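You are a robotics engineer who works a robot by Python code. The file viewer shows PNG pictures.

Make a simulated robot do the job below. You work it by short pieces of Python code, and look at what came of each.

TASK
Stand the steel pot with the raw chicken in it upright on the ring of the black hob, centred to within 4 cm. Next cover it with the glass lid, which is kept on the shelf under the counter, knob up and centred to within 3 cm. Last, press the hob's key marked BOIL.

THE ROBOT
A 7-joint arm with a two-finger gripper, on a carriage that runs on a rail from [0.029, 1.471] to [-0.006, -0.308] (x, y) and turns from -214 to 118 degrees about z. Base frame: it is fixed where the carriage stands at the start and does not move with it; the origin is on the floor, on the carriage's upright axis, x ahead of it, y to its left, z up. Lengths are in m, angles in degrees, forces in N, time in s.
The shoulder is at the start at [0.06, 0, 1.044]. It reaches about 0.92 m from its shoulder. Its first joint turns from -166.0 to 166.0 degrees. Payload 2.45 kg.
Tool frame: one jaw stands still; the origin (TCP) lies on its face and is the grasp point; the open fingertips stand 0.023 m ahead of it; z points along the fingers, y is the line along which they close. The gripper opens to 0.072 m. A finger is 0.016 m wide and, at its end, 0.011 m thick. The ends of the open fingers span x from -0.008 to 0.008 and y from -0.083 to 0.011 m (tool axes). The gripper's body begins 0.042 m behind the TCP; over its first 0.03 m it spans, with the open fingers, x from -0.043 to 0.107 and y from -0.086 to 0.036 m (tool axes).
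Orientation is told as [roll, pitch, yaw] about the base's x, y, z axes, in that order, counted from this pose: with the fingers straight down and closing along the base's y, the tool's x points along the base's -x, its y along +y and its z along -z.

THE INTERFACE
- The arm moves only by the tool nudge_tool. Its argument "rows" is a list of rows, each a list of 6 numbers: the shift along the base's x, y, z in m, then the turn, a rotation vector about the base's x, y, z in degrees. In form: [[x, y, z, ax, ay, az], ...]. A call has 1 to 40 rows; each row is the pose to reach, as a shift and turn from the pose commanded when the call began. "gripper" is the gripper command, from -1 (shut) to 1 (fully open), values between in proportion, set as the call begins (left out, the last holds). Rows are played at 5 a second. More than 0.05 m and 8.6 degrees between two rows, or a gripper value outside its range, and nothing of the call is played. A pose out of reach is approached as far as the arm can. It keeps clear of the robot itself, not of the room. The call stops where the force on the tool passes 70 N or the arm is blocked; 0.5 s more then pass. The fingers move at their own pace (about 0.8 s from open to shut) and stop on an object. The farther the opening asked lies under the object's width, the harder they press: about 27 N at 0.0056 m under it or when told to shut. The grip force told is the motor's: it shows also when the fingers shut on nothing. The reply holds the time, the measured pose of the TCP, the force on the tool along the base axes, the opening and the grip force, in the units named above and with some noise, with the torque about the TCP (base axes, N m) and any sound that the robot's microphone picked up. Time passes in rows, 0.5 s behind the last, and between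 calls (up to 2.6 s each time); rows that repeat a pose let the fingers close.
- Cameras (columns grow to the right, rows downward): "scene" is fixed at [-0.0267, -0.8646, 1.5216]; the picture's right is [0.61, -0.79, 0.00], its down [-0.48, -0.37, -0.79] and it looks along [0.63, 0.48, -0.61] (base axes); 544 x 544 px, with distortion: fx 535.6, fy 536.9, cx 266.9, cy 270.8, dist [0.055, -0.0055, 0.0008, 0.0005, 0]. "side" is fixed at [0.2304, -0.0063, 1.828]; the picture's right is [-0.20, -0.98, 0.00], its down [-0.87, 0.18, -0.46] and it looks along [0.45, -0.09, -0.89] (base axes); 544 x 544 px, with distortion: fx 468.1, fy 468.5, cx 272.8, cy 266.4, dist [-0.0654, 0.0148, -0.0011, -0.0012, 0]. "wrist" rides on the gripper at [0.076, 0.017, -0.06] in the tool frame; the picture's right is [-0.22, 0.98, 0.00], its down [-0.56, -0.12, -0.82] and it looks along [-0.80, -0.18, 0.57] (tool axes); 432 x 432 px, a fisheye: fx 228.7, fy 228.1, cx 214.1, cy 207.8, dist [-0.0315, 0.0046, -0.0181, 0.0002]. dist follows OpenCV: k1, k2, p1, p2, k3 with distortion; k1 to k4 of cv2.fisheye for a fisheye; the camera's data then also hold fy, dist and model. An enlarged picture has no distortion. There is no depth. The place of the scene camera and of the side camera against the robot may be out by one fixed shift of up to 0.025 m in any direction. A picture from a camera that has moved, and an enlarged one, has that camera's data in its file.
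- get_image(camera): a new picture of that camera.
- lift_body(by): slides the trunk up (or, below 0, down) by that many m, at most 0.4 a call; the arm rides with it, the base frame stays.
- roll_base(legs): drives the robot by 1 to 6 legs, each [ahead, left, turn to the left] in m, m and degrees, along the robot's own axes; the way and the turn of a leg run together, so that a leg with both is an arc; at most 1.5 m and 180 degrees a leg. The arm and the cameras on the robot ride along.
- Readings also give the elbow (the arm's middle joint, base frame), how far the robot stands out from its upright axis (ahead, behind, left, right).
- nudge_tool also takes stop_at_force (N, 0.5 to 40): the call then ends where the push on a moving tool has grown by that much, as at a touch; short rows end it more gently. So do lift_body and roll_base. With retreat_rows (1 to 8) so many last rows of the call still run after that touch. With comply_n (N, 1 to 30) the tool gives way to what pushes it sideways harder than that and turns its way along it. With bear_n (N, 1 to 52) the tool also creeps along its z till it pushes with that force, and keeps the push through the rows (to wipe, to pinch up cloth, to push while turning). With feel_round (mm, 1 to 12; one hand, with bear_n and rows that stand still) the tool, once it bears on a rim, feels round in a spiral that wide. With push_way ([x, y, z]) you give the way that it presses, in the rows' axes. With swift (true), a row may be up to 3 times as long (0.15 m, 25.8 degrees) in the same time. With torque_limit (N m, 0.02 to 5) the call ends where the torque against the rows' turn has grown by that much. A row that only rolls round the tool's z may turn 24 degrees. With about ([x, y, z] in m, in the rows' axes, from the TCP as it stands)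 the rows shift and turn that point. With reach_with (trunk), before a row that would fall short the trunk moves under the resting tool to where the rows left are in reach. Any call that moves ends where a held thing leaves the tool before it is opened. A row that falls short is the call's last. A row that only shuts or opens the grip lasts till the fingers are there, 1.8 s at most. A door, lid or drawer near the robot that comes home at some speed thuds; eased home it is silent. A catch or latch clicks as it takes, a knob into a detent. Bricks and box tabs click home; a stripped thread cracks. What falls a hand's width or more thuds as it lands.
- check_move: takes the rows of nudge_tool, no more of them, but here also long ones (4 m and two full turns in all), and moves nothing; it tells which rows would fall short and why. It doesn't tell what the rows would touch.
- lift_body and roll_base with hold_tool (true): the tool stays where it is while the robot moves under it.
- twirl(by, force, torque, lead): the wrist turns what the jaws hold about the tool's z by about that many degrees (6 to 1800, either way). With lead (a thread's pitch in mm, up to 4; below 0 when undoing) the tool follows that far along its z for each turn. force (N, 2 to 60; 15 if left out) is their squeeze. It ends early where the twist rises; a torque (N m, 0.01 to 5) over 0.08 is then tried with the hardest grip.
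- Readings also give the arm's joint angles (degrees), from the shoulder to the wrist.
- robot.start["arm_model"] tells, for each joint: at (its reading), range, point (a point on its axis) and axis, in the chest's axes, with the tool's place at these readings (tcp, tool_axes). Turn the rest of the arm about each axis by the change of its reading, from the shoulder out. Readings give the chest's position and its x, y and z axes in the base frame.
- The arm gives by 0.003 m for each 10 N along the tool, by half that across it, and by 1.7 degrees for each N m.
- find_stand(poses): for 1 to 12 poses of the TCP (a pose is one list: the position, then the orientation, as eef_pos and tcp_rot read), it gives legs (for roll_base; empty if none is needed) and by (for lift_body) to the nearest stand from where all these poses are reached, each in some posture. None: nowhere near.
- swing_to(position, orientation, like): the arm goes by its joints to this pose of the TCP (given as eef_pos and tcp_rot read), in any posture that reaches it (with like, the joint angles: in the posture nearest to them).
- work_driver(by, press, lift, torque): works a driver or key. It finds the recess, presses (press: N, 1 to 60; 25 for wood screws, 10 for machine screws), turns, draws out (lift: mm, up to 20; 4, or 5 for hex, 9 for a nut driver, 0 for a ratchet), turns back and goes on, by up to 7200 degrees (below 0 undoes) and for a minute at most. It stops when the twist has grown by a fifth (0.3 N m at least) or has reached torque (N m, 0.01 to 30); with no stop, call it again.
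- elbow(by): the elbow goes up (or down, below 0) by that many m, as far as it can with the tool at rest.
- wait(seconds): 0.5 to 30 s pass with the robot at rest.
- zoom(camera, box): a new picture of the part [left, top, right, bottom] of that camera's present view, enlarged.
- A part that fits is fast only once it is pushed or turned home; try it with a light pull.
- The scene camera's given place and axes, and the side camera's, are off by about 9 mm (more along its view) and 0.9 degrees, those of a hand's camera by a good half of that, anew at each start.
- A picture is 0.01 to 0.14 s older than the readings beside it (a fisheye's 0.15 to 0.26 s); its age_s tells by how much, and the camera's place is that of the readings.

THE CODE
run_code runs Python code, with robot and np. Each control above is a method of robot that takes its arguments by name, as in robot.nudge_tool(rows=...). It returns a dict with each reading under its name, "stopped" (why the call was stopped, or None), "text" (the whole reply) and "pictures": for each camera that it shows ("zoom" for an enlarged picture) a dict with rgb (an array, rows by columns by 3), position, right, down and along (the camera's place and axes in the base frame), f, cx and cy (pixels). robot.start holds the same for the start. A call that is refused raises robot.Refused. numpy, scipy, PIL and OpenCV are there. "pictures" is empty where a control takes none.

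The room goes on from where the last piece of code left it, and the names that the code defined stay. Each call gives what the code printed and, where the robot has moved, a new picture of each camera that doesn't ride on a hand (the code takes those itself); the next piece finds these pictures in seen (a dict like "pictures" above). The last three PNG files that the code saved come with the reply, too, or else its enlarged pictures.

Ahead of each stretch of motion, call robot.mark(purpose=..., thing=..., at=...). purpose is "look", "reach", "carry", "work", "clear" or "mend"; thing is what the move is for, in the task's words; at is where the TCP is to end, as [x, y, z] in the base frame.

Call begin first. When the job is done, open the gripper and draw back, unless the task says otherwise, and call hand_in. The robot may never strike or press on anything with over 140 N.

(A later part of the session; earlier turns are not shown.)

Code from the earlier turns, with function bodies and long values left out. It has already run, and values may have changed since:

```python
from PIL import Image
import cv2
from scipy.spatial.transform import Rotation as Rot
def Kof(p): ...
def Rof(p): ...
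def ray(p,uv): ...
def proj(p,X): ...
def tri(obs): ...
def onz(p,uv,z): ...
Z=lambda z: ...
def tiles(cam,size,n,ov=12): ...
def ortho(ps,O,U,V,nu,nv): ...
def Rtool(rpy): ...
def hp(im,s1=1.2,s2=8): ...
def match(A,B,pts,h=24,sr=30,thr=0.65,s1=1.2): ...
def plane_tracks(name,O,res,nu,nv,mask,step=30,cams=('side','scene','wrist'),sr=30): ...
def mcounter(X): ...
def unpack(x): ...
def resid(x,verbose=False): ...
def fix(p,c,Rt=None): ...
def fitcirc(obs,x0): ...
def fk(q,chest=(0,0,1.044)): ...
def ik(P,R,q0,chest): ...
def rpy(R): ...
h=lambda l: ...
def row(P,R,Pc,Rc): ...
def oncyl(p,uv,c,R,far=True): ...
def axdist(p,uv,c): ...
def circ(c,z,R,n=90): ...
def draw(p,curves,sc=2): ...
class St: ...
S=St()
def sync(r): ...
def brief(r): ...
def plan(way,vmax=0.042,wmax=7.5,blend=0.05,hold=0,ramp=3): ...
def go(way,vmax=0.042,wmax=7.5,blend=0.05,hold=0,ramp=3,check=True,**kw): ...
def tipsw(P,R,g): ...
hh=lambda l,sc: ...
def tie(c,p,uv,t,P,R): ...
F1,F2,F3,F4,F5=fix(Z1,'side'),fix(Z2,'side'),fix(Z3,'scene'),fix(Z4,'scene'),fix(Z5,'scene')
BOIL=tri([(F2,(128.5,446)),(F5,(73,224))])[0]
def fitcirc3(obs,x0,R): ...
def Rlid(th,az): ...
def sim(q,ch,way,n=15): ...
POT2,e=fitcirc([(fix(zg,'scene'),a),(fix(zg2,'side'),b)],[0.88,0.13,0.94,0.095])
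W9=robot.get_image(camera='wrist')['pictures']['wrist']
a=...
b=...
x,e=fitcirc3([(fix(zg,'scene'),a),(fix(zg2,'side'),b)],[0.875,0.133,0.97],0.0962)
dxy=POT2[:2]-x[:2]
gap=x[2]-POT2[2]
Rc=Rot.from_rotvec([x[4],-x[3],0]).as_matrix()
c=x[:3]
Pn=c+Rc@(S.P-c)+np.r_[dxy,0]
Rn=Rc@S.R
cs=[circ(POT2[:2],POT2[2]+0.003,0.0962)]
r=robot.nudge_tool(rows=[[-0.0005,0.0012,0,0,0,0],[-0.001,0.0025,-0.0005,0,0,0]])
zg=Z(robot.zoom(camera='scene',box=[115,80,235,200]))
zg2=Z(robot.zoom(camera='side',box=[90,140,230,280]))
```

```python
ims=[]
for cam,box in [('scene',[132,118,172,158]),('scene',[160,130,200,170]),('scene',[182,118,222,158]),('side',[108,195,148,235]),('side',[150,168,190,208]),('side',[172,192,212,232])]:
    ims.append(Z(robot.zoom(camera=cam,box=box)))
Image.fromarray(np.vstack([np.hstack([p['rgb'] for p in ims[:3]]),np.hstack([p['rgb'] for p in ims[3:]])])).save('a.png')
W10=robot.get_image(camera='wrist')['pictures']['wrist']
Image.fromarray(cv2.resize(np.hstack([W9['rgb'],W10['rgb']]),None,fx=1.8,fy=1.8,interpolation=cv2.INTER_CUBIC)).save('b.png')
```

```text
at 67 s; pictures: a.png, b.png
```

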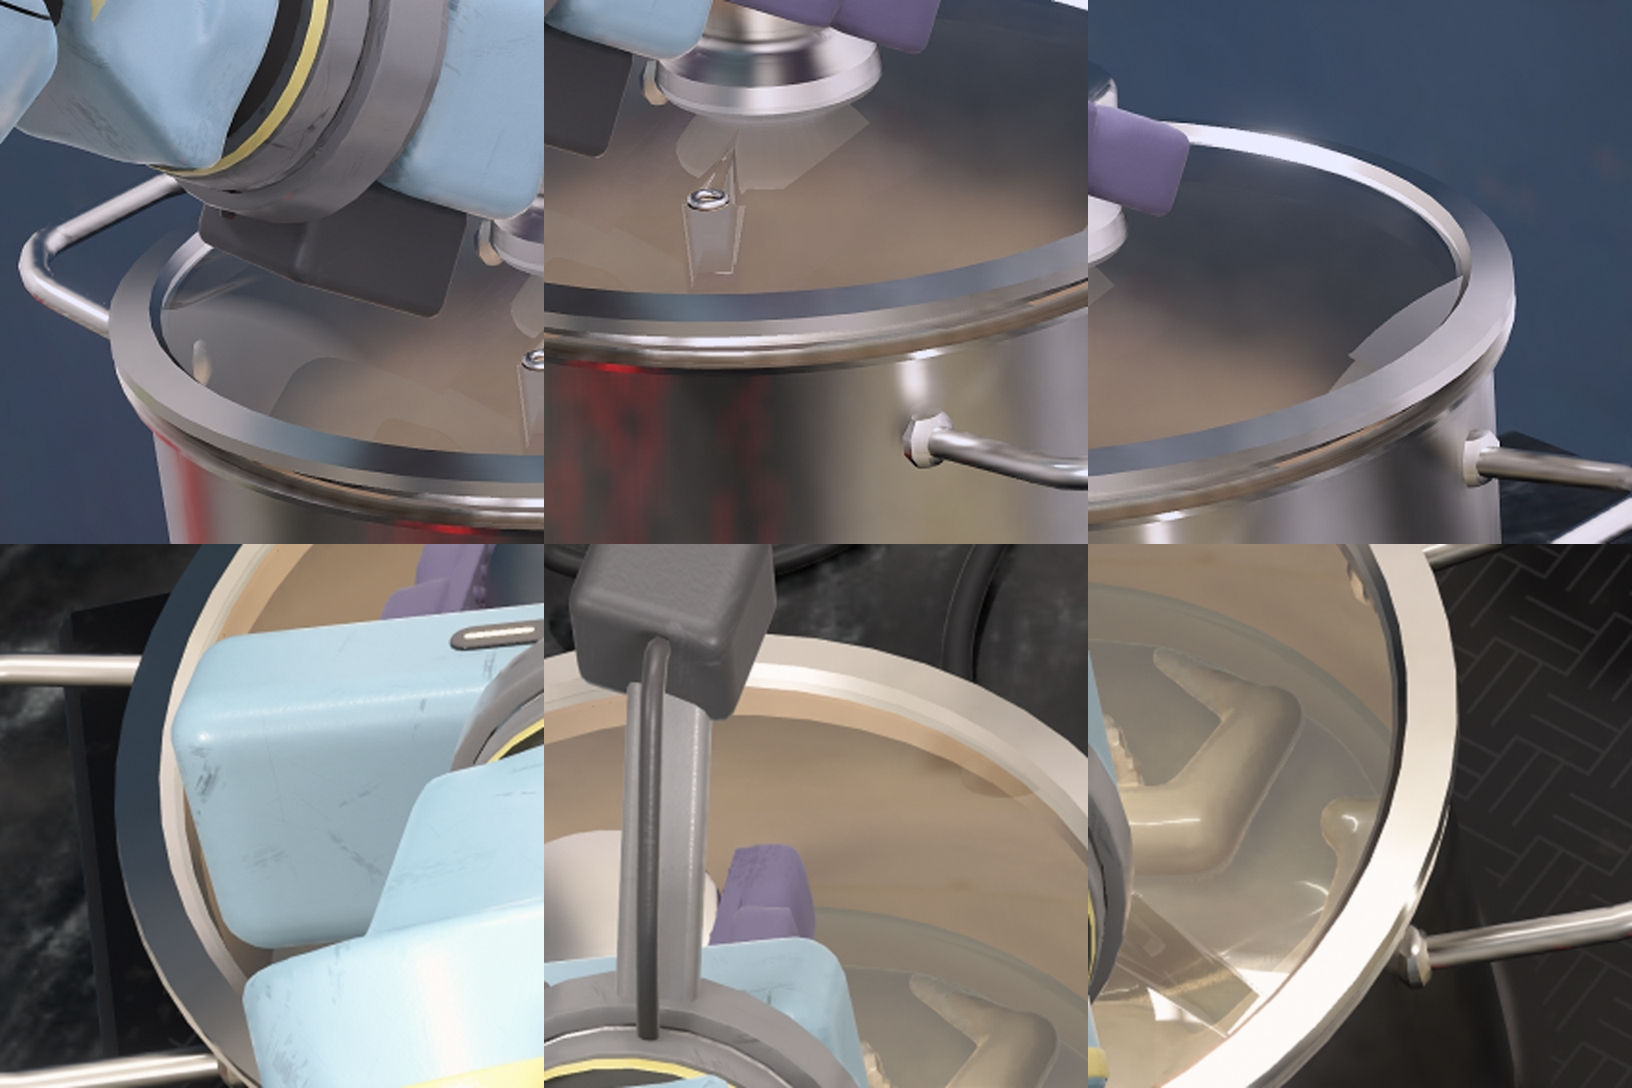

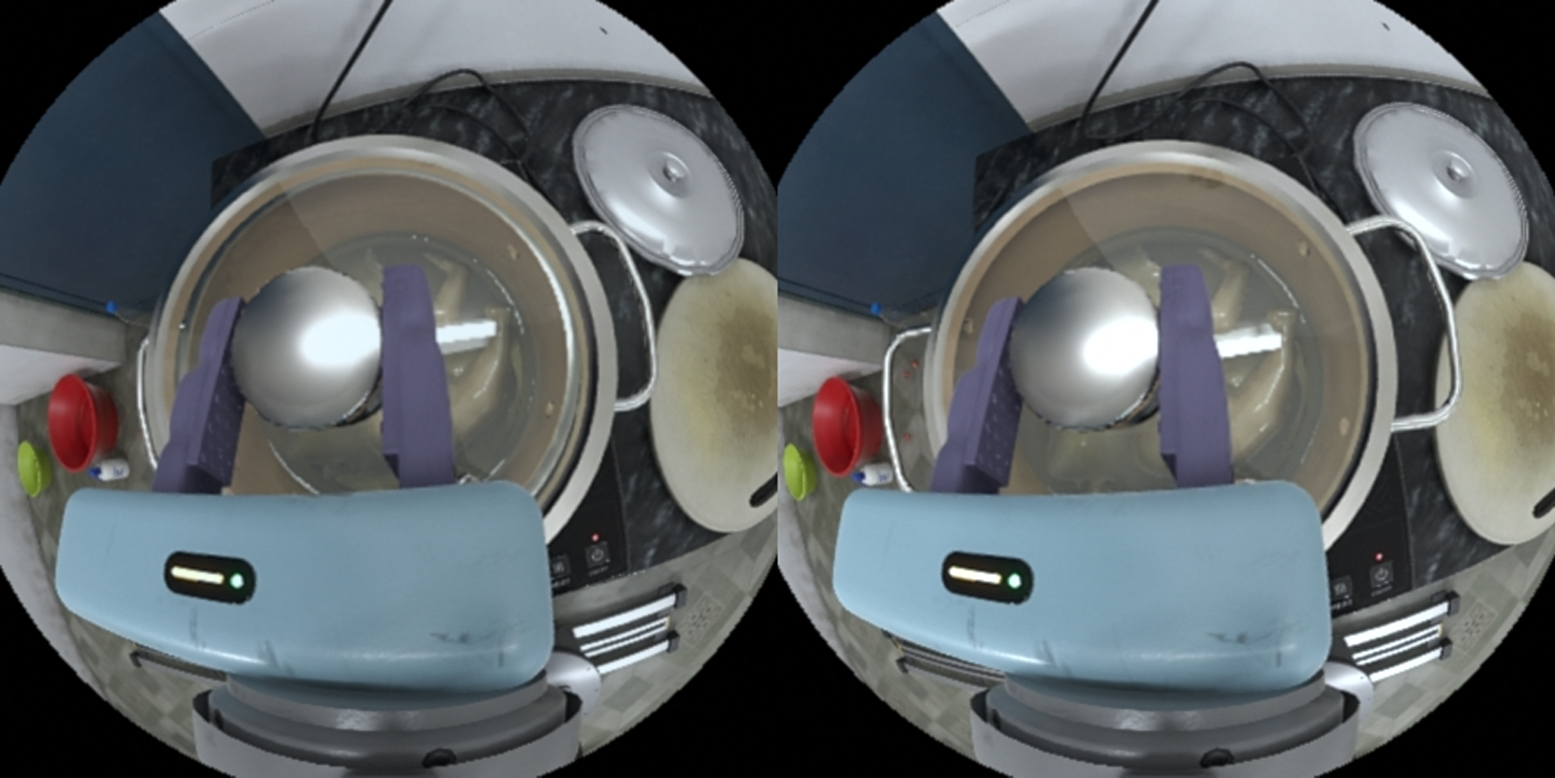

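```python
robot.mark(purpose='carry',thing='glass lid',at=[0.874,0.115,0.983])
r=robot.nudge_tool(rows=[[0.0005,0.0015,0.0002,0,0,0],[0.001,0.003,0,0,0,0]]);brief(r);sync(r)
def edges():
    ims=[]
    for cam,box in [('scene',[132,118,172,158]),('scene',[160,130,200,170]),('scene',[182,118,222,158]),('side',[108,195,148,235]),('side',[150,168,190,208]),('side',[172,192,212,232])]:
        ims.append(Z(robot.zoom(camera=cam,box=box)))
    Image.fromarray(np.vstack([np.hstack([p['rgb'] for p in ims[:3]]),np.hstack([p['rgb'] for p in ims[3:]])])).save('a.png')
edges()
```

```text
time: 67.5
eef_pos: [0.8749, 0.1148, 0.9826]
tcp_rot: [0.6, 60.4, 175.5]
wrist_force: [-0.7, -2.8, 0.3]
wrist_torque: [0.12, -0.01, 0.0]
grip_width: 0.0426
grip_force: 26.6
joint angles: [13.1, 66.6, 45.6, 63.6, 73.1, -38.6, 97.7]
elbow: [0.4407, -0.0058, 1.1788]
joints allow a turn about the tool's z of: [80.0, -360.0]
trunk travel left (down, up): [-0.523, 0.067]
robot x, y, heading: [0.0015, 0.053, 0.3]
stands out: [0.903, 0.228, 1.634, 0.571]
chest position: [-0.0003, 0.0499, 1.0398]
chest axes: [[1.0, 0.0041, 0.0001], [-0.0041, 1.0, 0.0002], [-0.0001, -0.0002, 1.0]]
at 68 s; pictures: scene, side, a.png
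```

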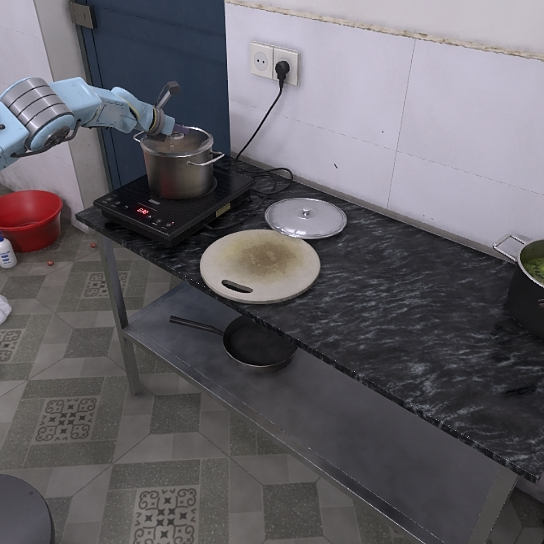

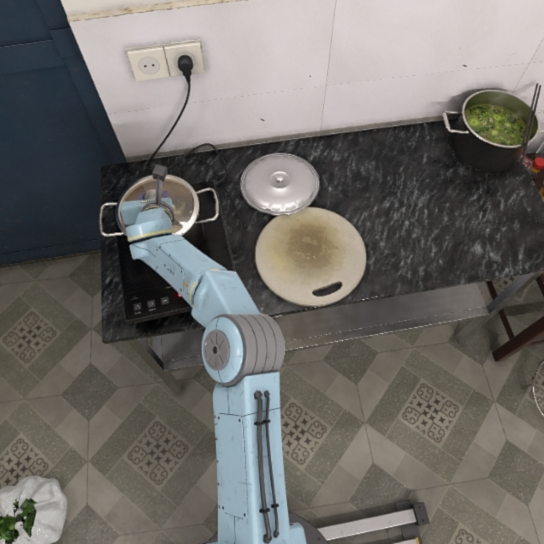

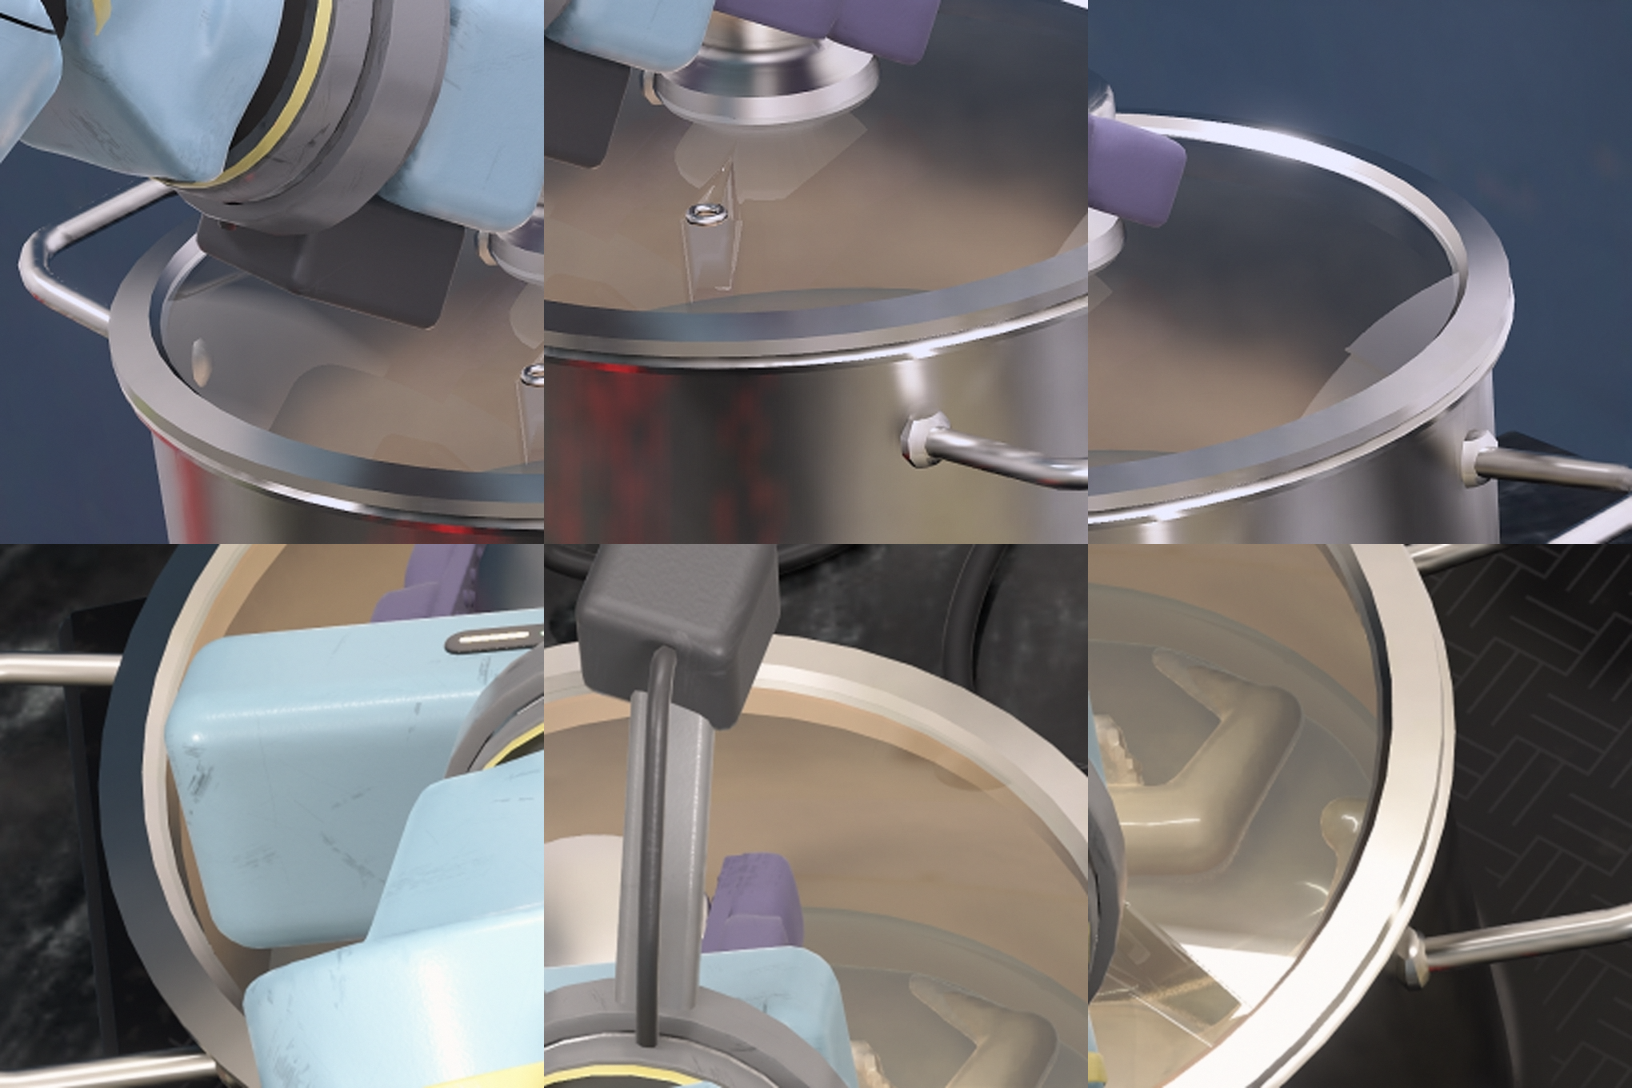

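```python
print('hob left edge',onz(F2,(80,455),0.811),'key corners',[onz(F2,u,0.812) for u in [(115,436),(139,432),(143,456),(117,460)]])
RB=Rlid(30,0);CT=np.array([-0.007,0.0055,0.023])
PB=np.array([BOIL[0]+0.001,BOIL[1],0.812])-RB@CT;print(PB)
Pq,Rq=S.P.copy(),S.R.copy()
robot.mark(purpose='clear',thing='glass lid',at=[0.74,0.15,1.005])
d=0.004*Rq[:,1]
r=robot.nudge_tool(rows=[list(map(float,d*0.15))+[0,0,0],list(map(float,d*0.4))+[0,0,0]],gripper=1);brief(r);S.P=Pq+0.4*d
assert r['grip_width']>0.06 and not r['stopped']
robot.mark(purpose='reach',thing="hob's key marked BOIL",at=[float(v) for v in PB])
r=go([(Pq+0.006*Rq[:,1]-0.012*Rq[:,2]+[0,0,0.002],Rq),(Pq+0.008*Rq[:,1]-0.055*Rq[:,2],Rq),([0.735,0.16,1.005],Rlid(48,-3)),(PB+[0,0,0.015],RB)],vmax=0.028,blend=0.025)
def keyshots():
    global zg,zg2,W11
    zg=Z(robot.zoom(camera='scene',box=[85,165,165,245]));zg2=Z(robot.zoom(camera='side',box=[110,260,200,350]))
    cs=[tipsw(S.P,S.R,0.0715),[BOIL]]
    Image.fromarray(draw(fix(zg,'scene'),cs)).save('b.png')
    Image.fromarray(draw(fix(zg2,'side'),cs)).save('c.png')
    W11=robot.get_image(camera='wrist')['pictures']['wrist']
    Image.fromarray(draw(fix(W11,'wrist'),cs,2.5)).save('a.png')
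keyshots()
```

```text
hob left edge [0.699  0.2579 0.811 ] key corners [array([0.7083, 0.2328, 0.812 ]), array([0.7082, 0.2161, 0.812 ]), array([0.6895, 0.2145, 0.812 ]), array([0.6899, 0.2325, 0.812 ])]
[0.6943 0.2295 0.8354]
time: 69.5
eef_pos: [0.874, 0.1138, 0.9821]
tcp_rot: [1.3, 60.1, 176.0]
wrist_force: [-1.1, -4.0, -0.4]
wrist_torque: [0.06, 0.01, 0.0]
grip_width: 0.0718
grip_force: 0.0
joint angles: [12.9, 66.6, 45.4, 63.2, 74.0, -38.6, 96.6]
elbow: [0.4401, -0.0075, 1.179]
joints allow a turn about the tool's z of: [80.0, -360.0]
trunk travel left (down, up): [-0.523, 0.067]
robot x, y, heading: [0.0015, 0.053, 0.3]
stands out: [0.906, 0.228, 1.634, 0.571]
chest position: [-0.0003, 0.0498, 1.0399]
chest axes: [[1.0, 0.0042, 0.0001], [-0.0042, 1.0, 0.0002], [-0.0001, -0.0002, 1.0]]
15 rows; cmd [0.6943 0.2295 0.8504] [  0.  30. 180.]
time: 72.8
eef_pos: [0.6947, 0.2313, 0.8481]
tcp_rot: [0.4, 29.8, -179.2]
wrist_force: [-0.8, 0.3, 0.5]
wrist_torque: [0.01, 0.0, 0.01]
grip_width: 0.0718
grip_force: 0.0
joint angles: [8.6, 64.0, 45.3, 89.9, 97.4, -48.1, 98.3]
elbow: [0.4373, 0.0238, 1.1928]
joints allow a turn about the tool's z of: [130.0, -270.0]
trunk travel left (down, up): [-0.523, 0.067]
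robot x, y, heading: [0.0015, 0.053, 0.3]
stands out: [0.754, 0.228, 1.634, 0.571]
chest position: [0.0015, 0.0504, 1.0403]
chest axes: [[1.0, 0.0042, -0.0002], [-0.0042, 1.0, -0.0001], [0.0002, 0.0001, 1.0]]
at 73 s; pictures: scene, side, b.png, c.png, a.png
```

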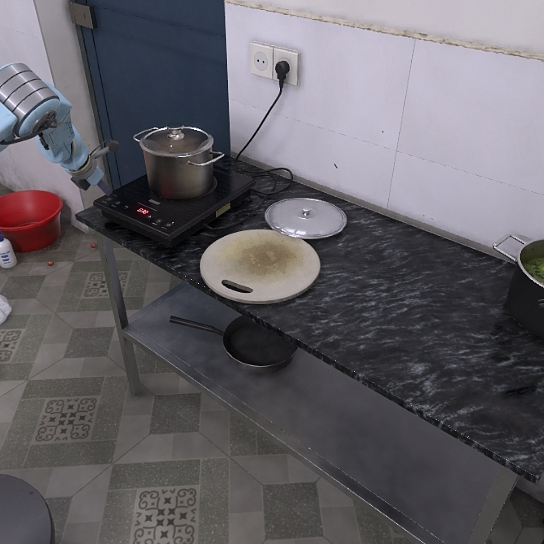

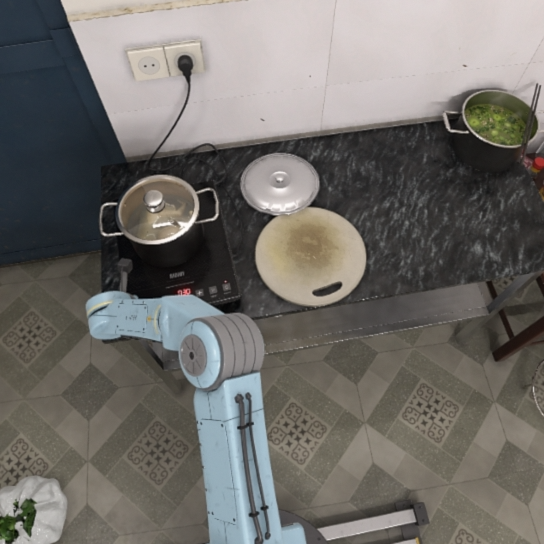

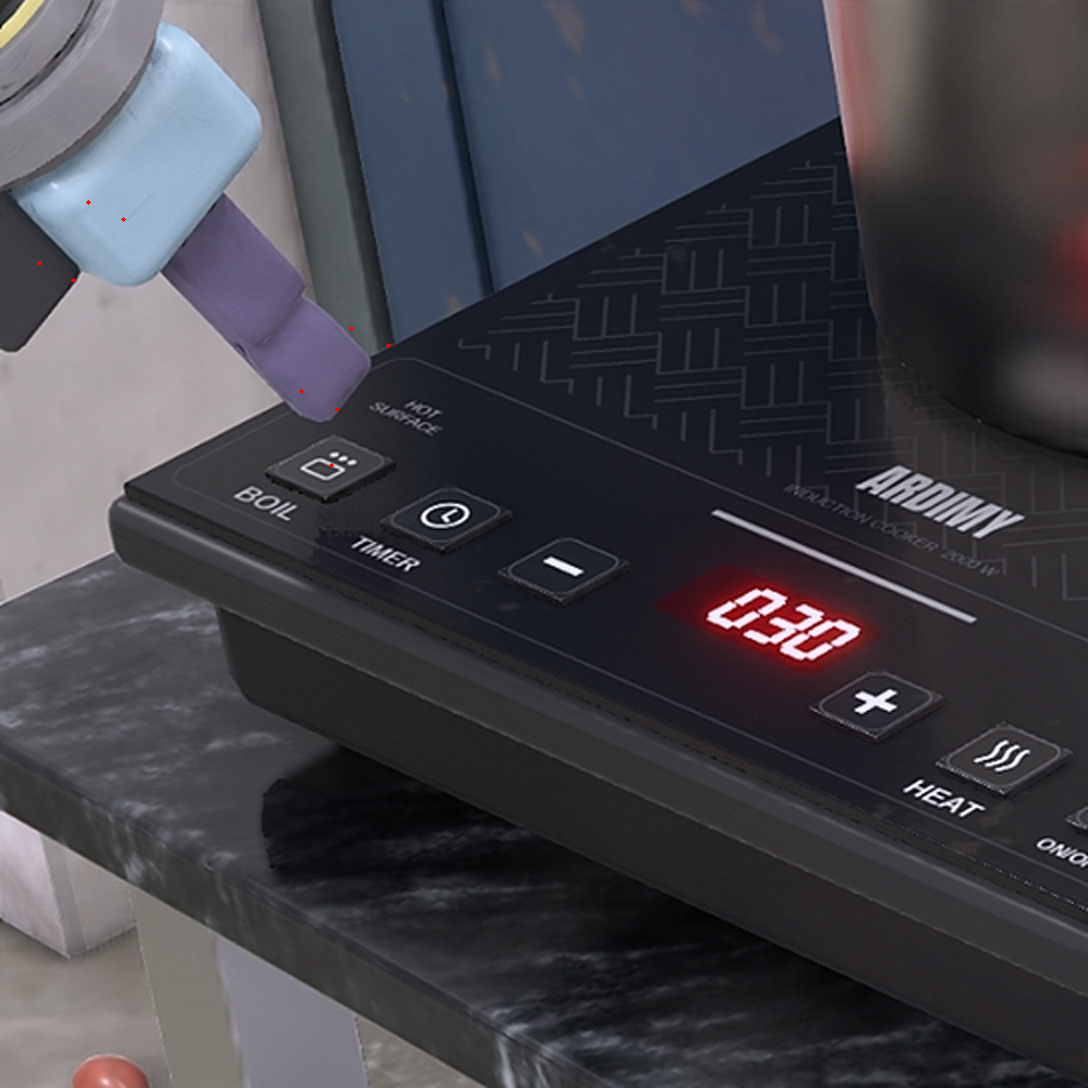

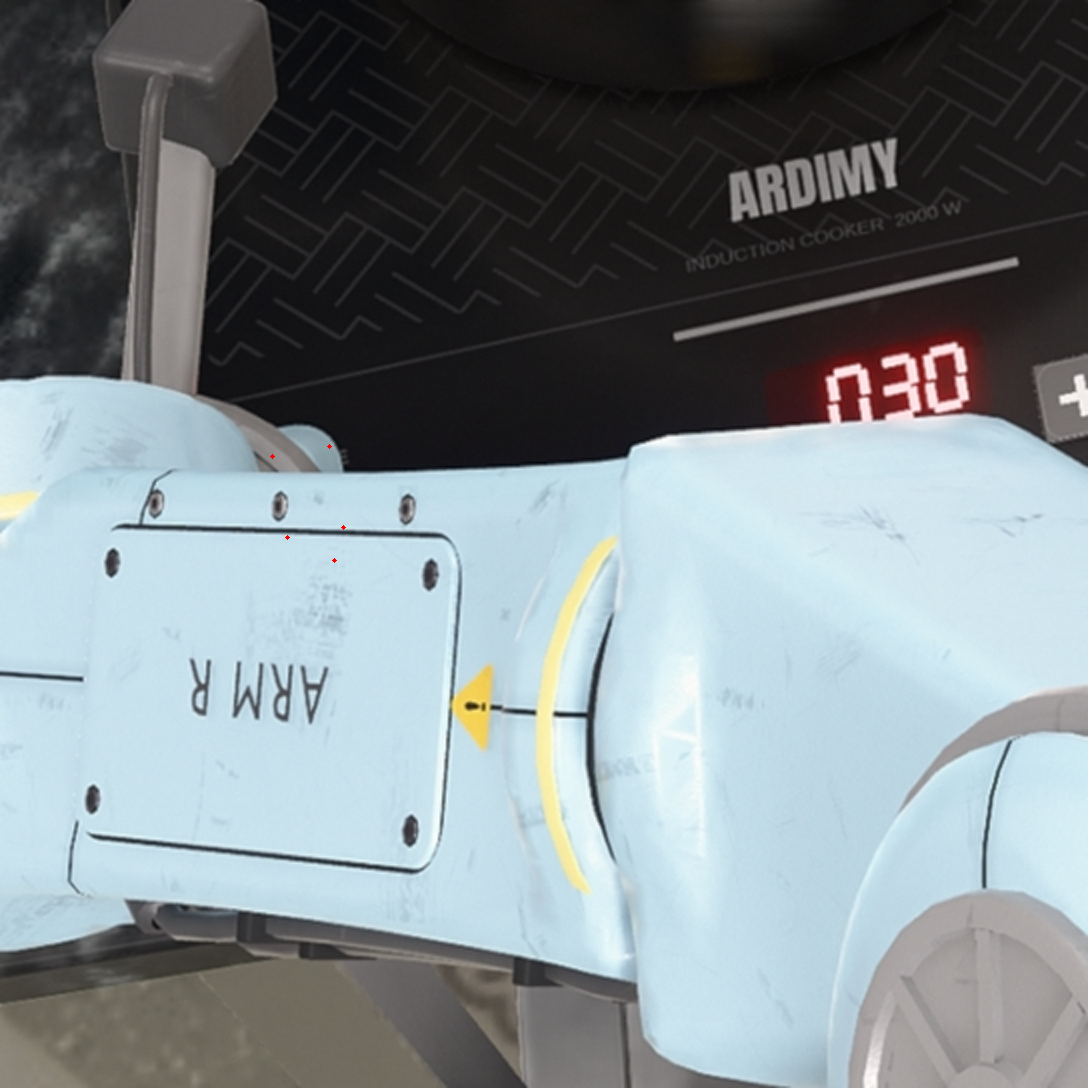

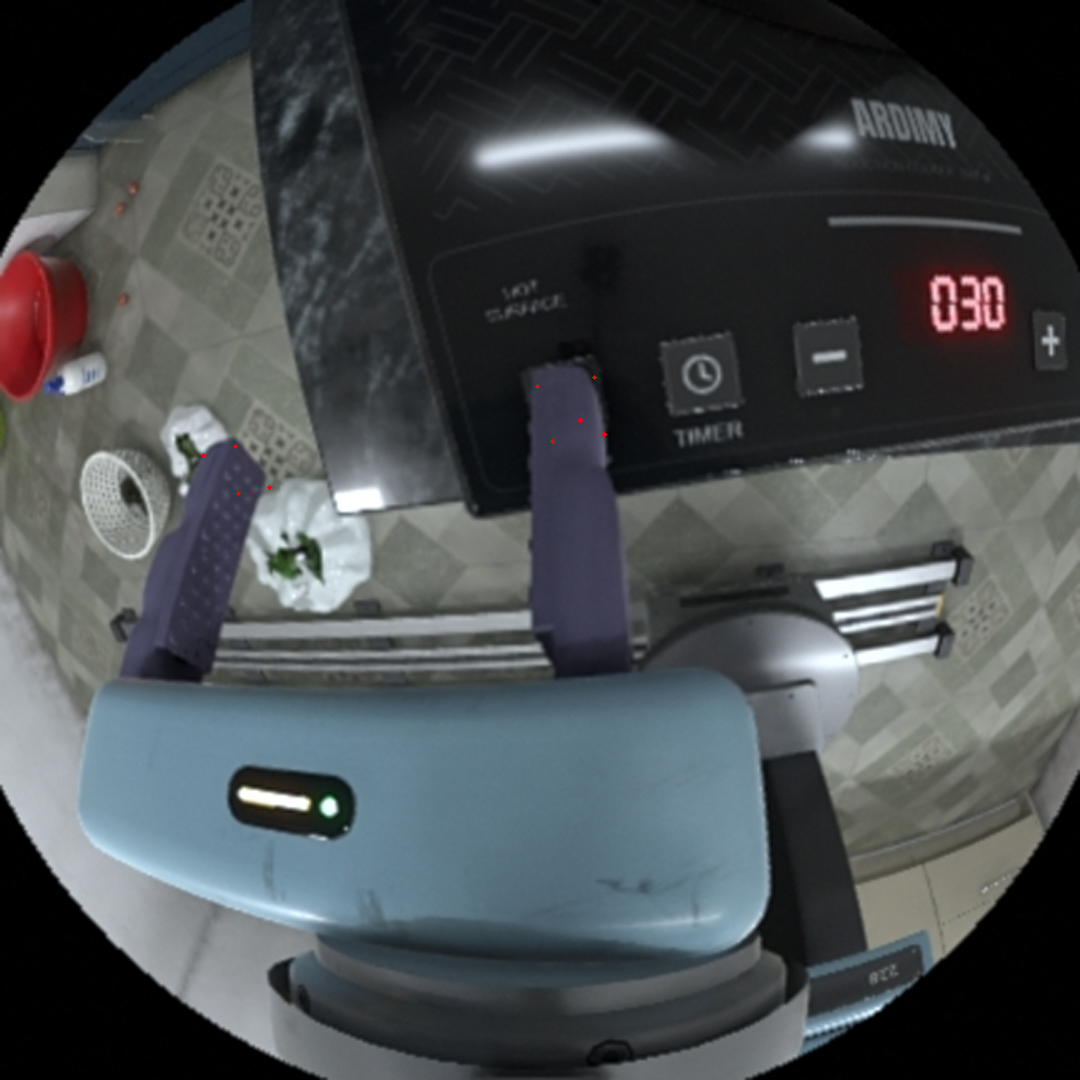

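```python
FW11=fix(W11,'wrist')
kb=onz(FW11,hh([(566,398)],2.5)[0],0.812);print(kb,BOIL,np.array(S.r['eef_pos'])+Rtool(S.r['tcp_rot'])@CT)
robot.mark(purpose='work',thing="hob's key marked BOIL",at=[float(v) for v in PB+[0.002,0,0]])
zs_=[-0.004,-0.008,-0.0105,-0.012,-0.0135,-0.015,-0.0165,-0.018,-0.0195,-0.021]
rows=[[min(0.002,0.001*(i+1)),0,z,0,0,0] for i,z in enumerate(zs_)]+[[0.002,0,-0.012,0,0,0],[-0.002,0,0.006,0,0,0]]
r=robot.nudge_tool(rows=rows,stop_at_force=6,retreat_rows=2);brief(r);sync(r)
keyshots()
```

```text
[0.7044 0.2264 0.812 ] [0.6987 0.224  0.8122] [0.7001 0.2257 0.8247]
time: 75.8
eef_pos: [0.693, 0.2333, 0.8629]
tcp_rot: [0.4, 29.9, -179.4]
wrist_force: [0.6, 0.5, -0.1]
wrist_torque: [-0.06, 0.04, 0.01]
grip_width: 0.0718
grip_force: 0.2
joint angles: [8.3, 62.2, 45.1, 90.4, 99.4, -47.9, 97.5]
elbow: [0.4314, 0.025, 1.2063]
joints allow a turn about the tool's z of: [130.0, -270.0]
a touch in row 8; it went on from row 11
trunk travel left (down, up): [-0.524, 0.066]
robot x, y, heading: [0.0015, 0.053, 0.3]
stands out: [0.752, 0.228, 1.634, 0.571]
chest position: [0.0014, 0.0504, 1.0402]
chest axes: [[1.0, 0.0042, -0.0002], [-0.0042, 1.0, -0.0001], [0.0002, 0.0001, 1.0]]
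heard: click
at 76 s; pictures: scene, side, b.png, c.png, a.png
```

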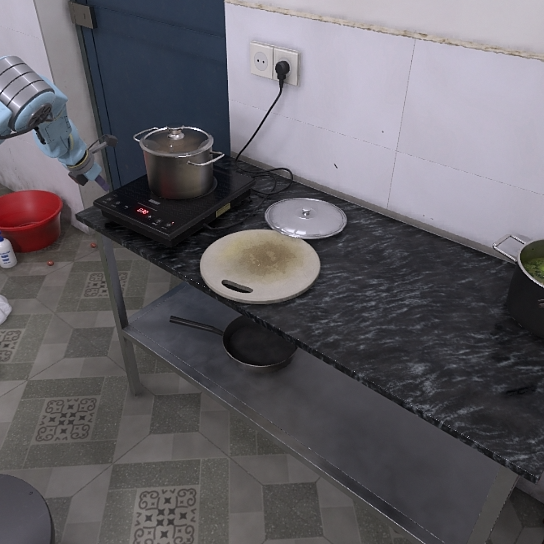

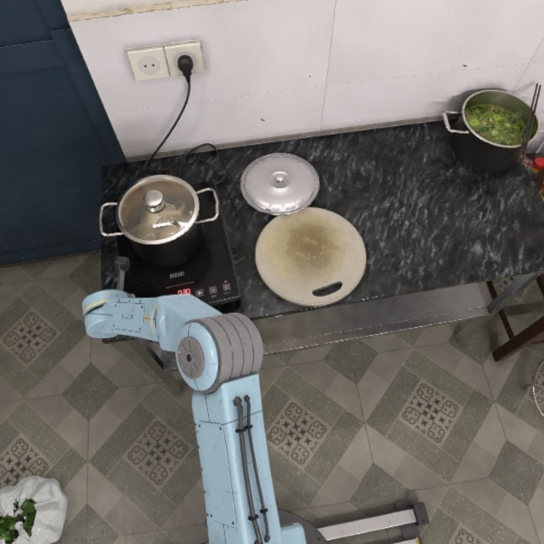

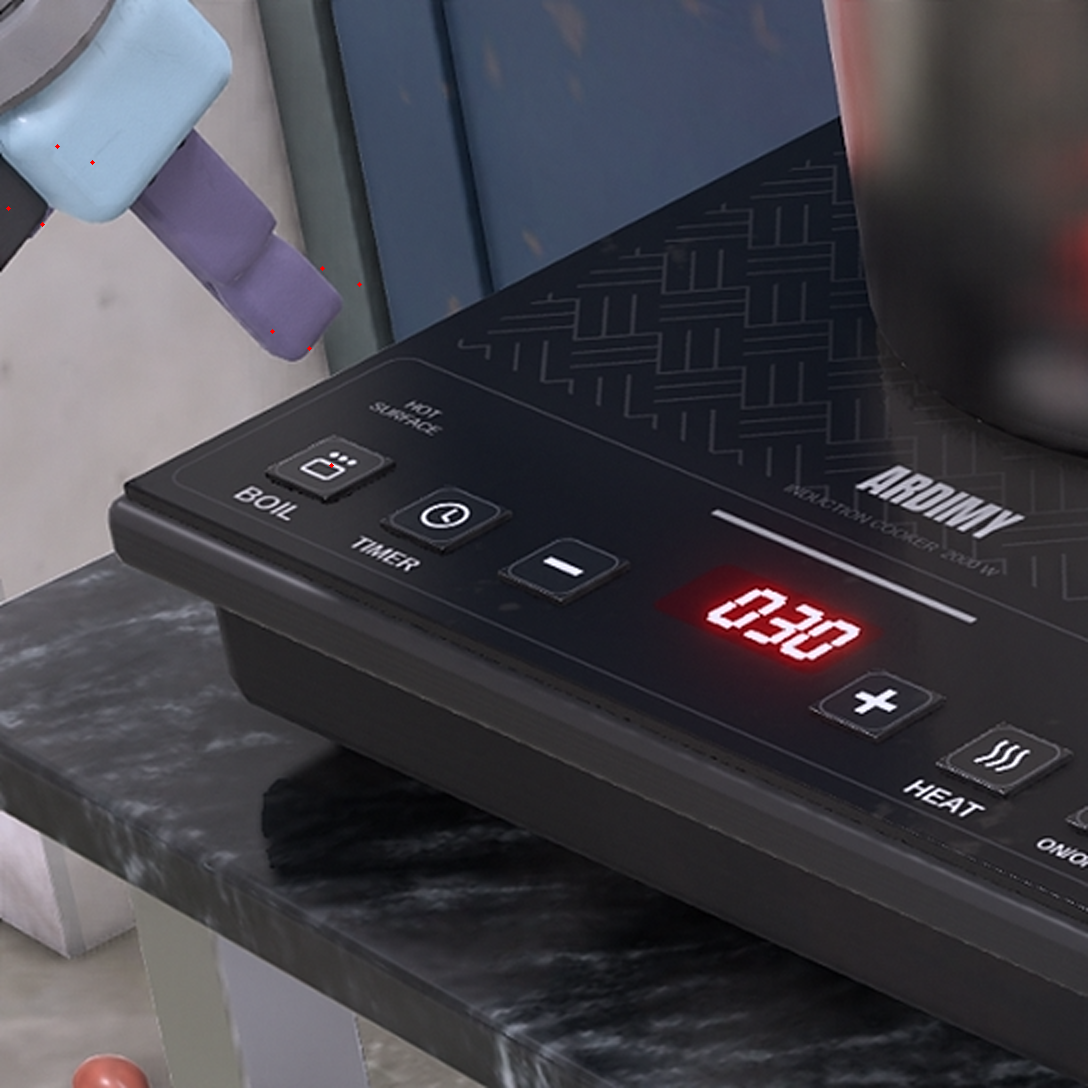

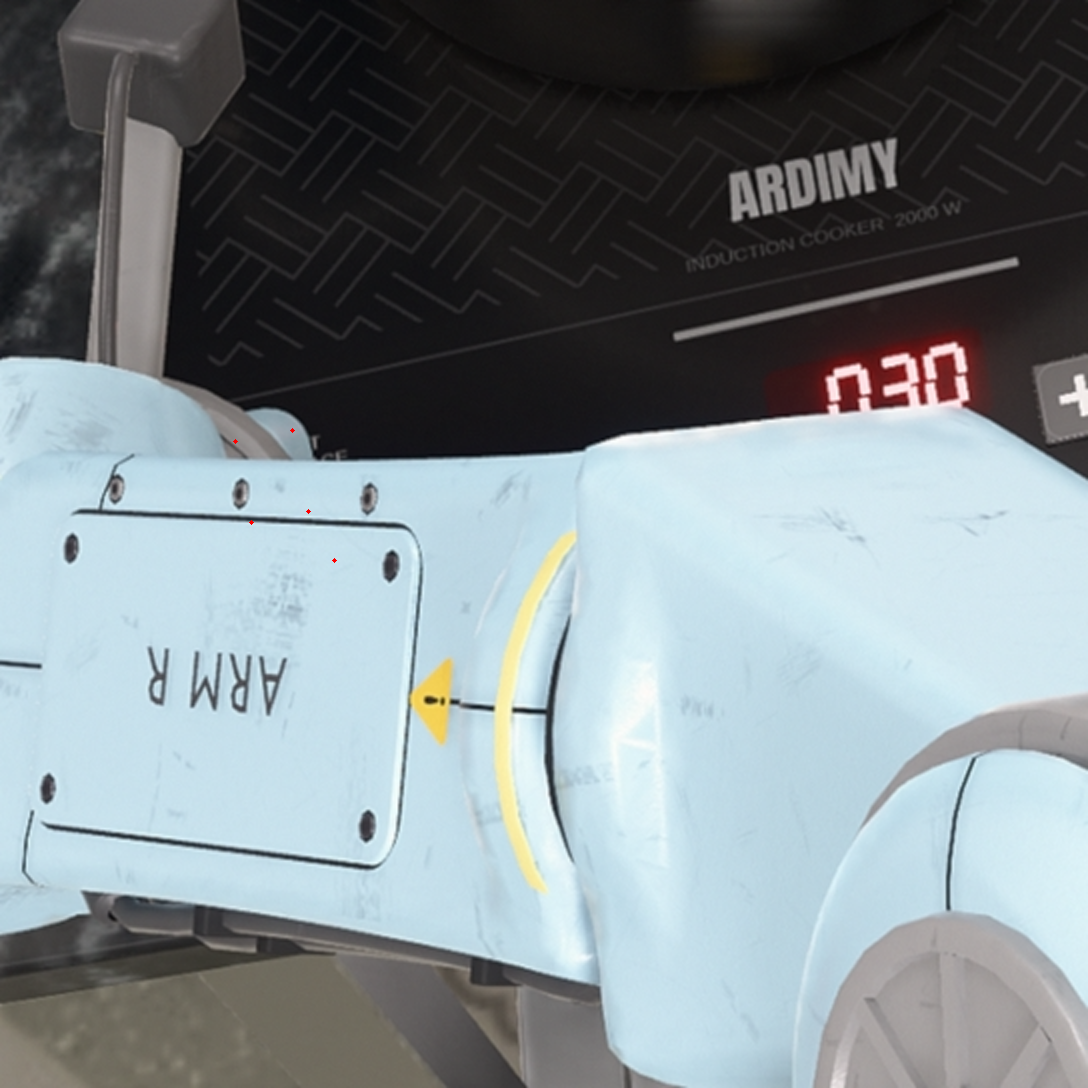

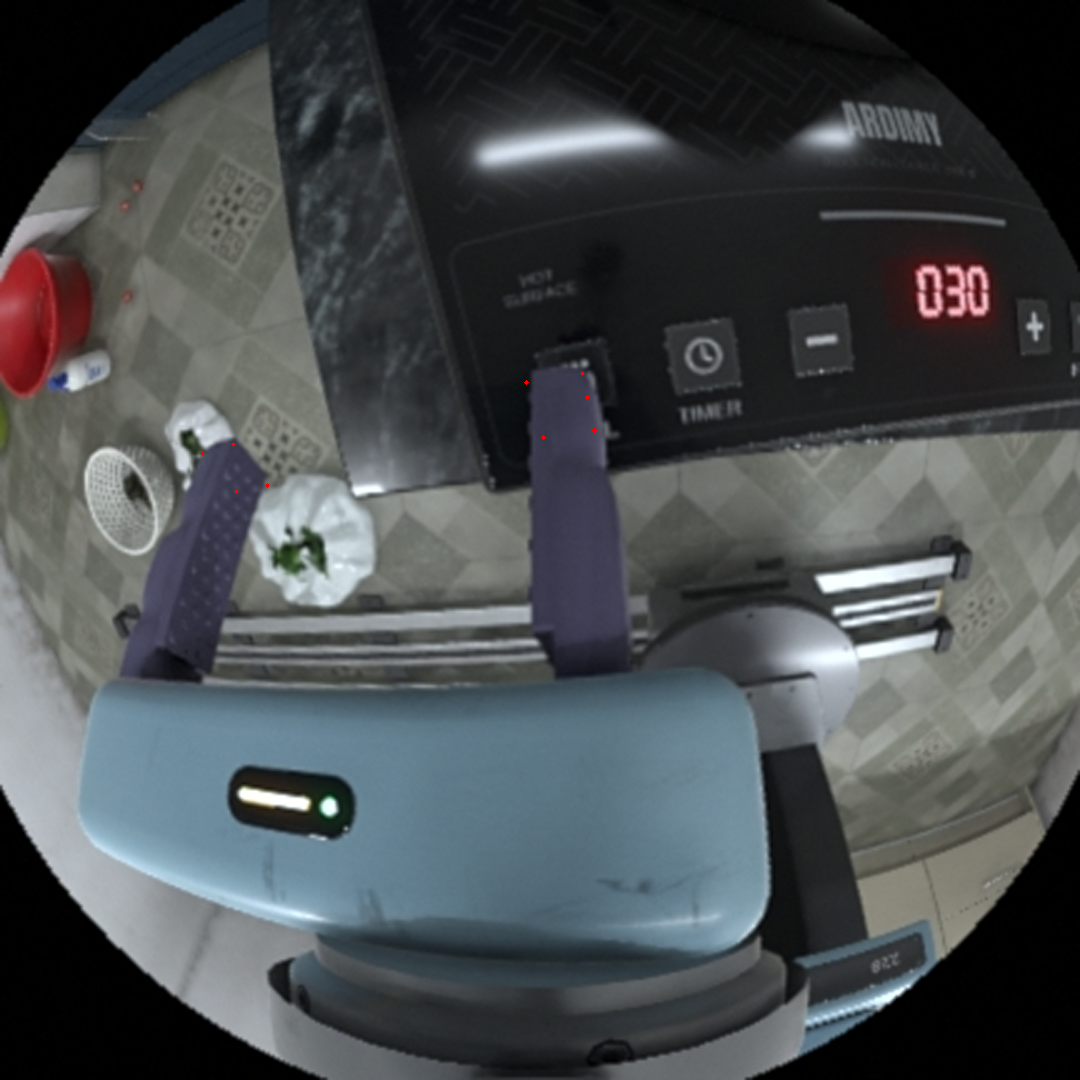

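```python
robot.mark(purpose='clear',thing="hob's key marked BOIL",at=[0.56,0.22,0.97])
r=go([([0.56,0.22,0.97],None)],vmax=0.035)
za=Z(robot.zoom(camera='scene',box=[85,105,265,285]));zb=Z(robot.zoom(camera='side',box=[85,160,260,335]))
cs=[circ(POT2[:2],POT2[2]+0.002,0.0962,40)]
Image.fromarray(draw(fix(za,'scene'),cs)).save('a.png')
Image.fromarray(draw(fix(zb,'side'),cs)).save('b.png')
```

```text
8 rows; cmd [0.56 0.22 0.97] [   0.4   29.9 -179.4]
time: 78.3
eef_pos: [0.561, 0.2166, 0.969]
tcp_rot: [0.4, 29.8, -179.4]
wrist_force: [-0.7, 0.0, 0.2]
wrist_torque: [-0.02, 0.02, 0.01]
grip_width: 0.0718
grip_force: 0.0
joint angles: [15.2, 39.6, 51.0, 117.4, 102.8, -46.0, 109.0]
elbow: [0.3364, 0.007, 1.3384]
joints allow a turn about the tool's z of: [70.0, -290.0]
trunk travel left (down, up): [-0.524, 0.066]
robot x, y, heading: [0.0015, 0.053, 0.3]
stands out: [0.619, 0.228, 1.634, 0.571]
chest position: [0.0013, 0.0504, 1.04]
chest axes: [[1.0, 0.0042, -0.0001], [-0.0042, 1.0, 0.0], [0.0001, 0.0, 1.0]]
at 78 s; pictures: scene, side, a.png, b.png
```

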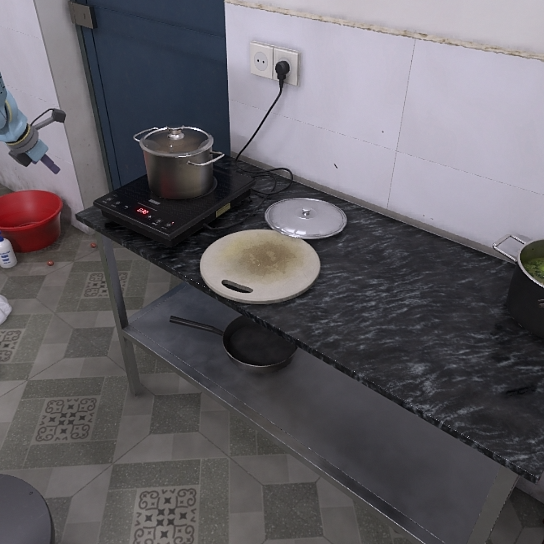

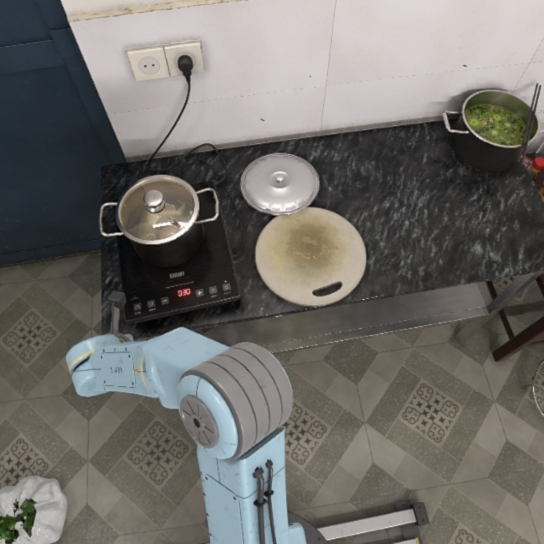

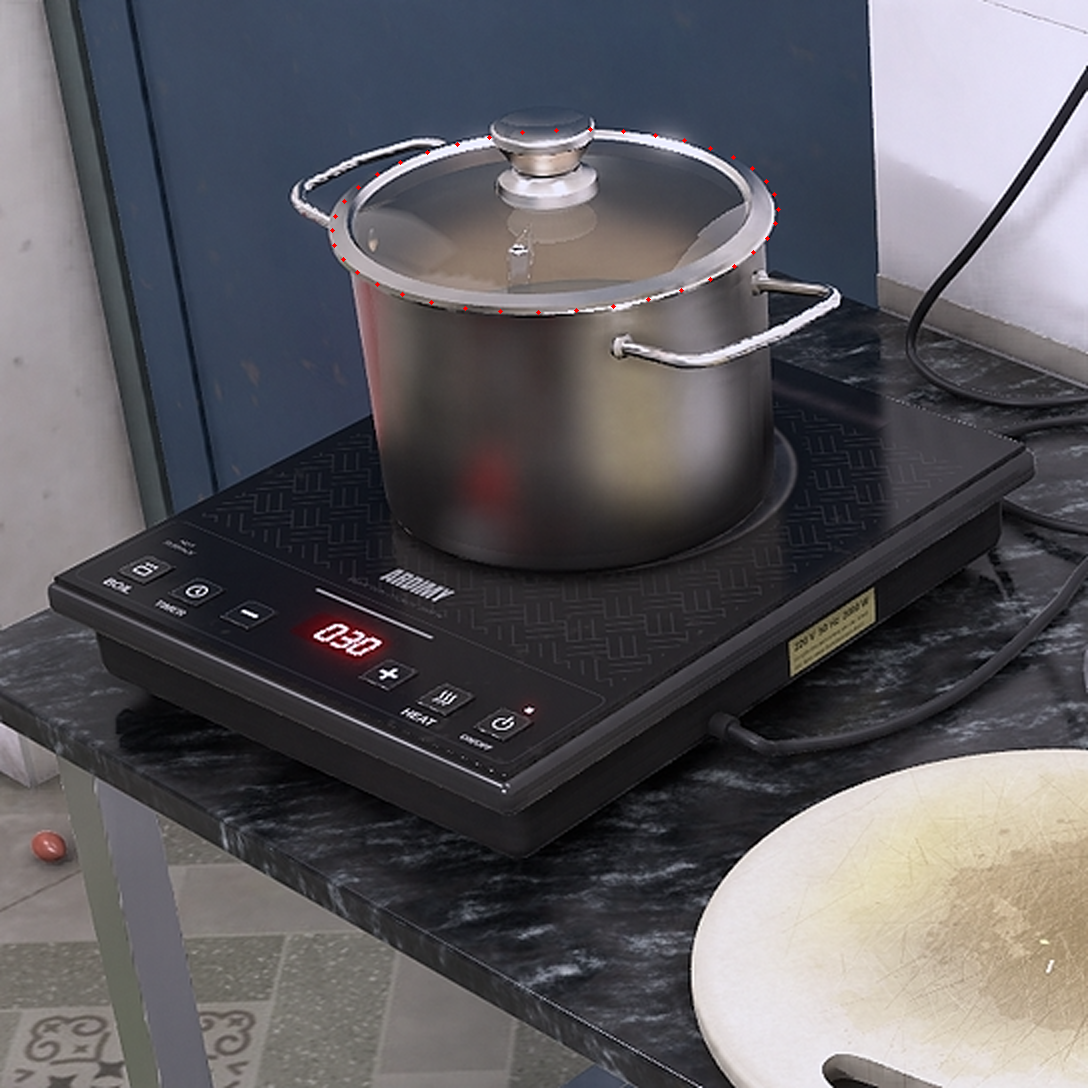

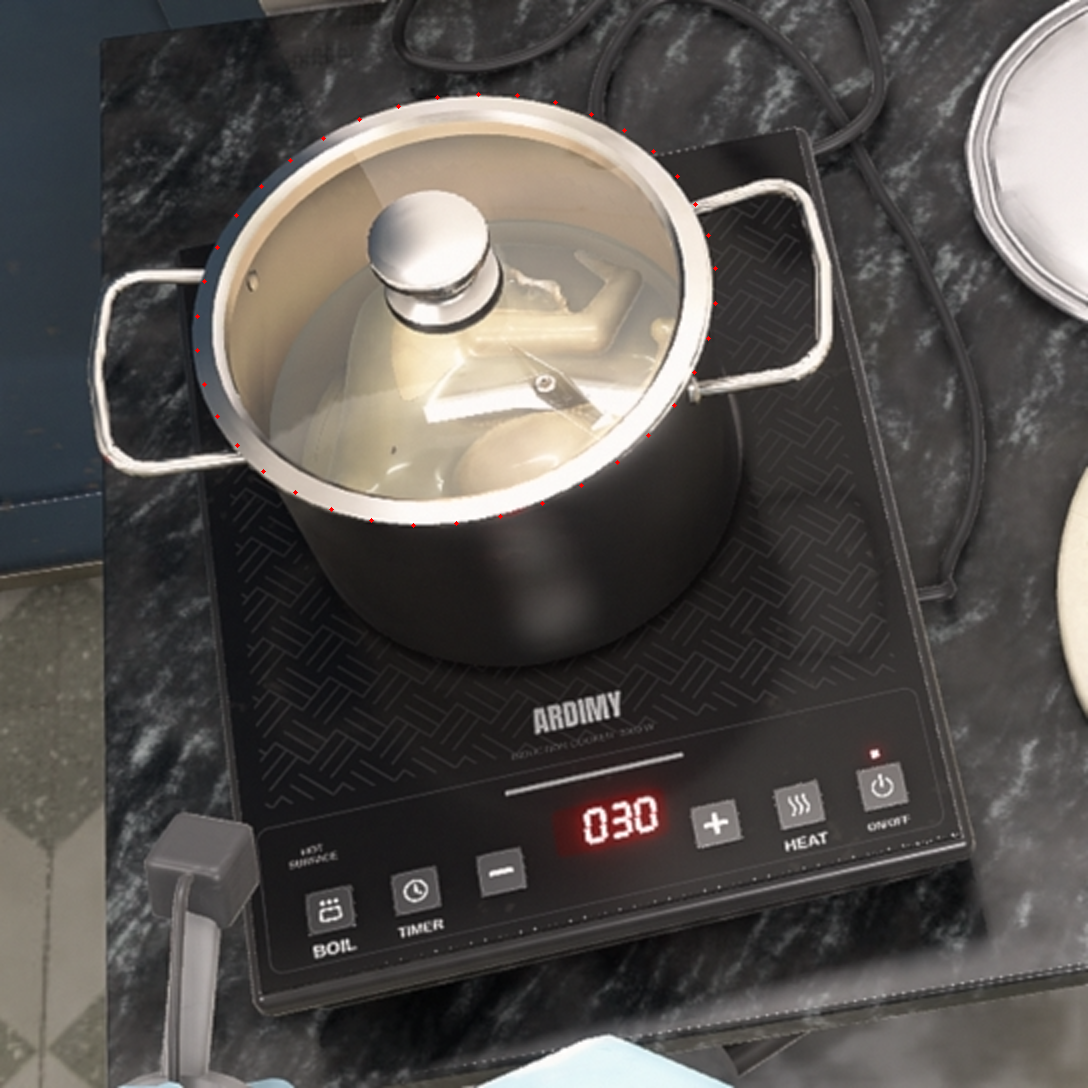

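Request:
hand_in()

```text
Handed in.
```

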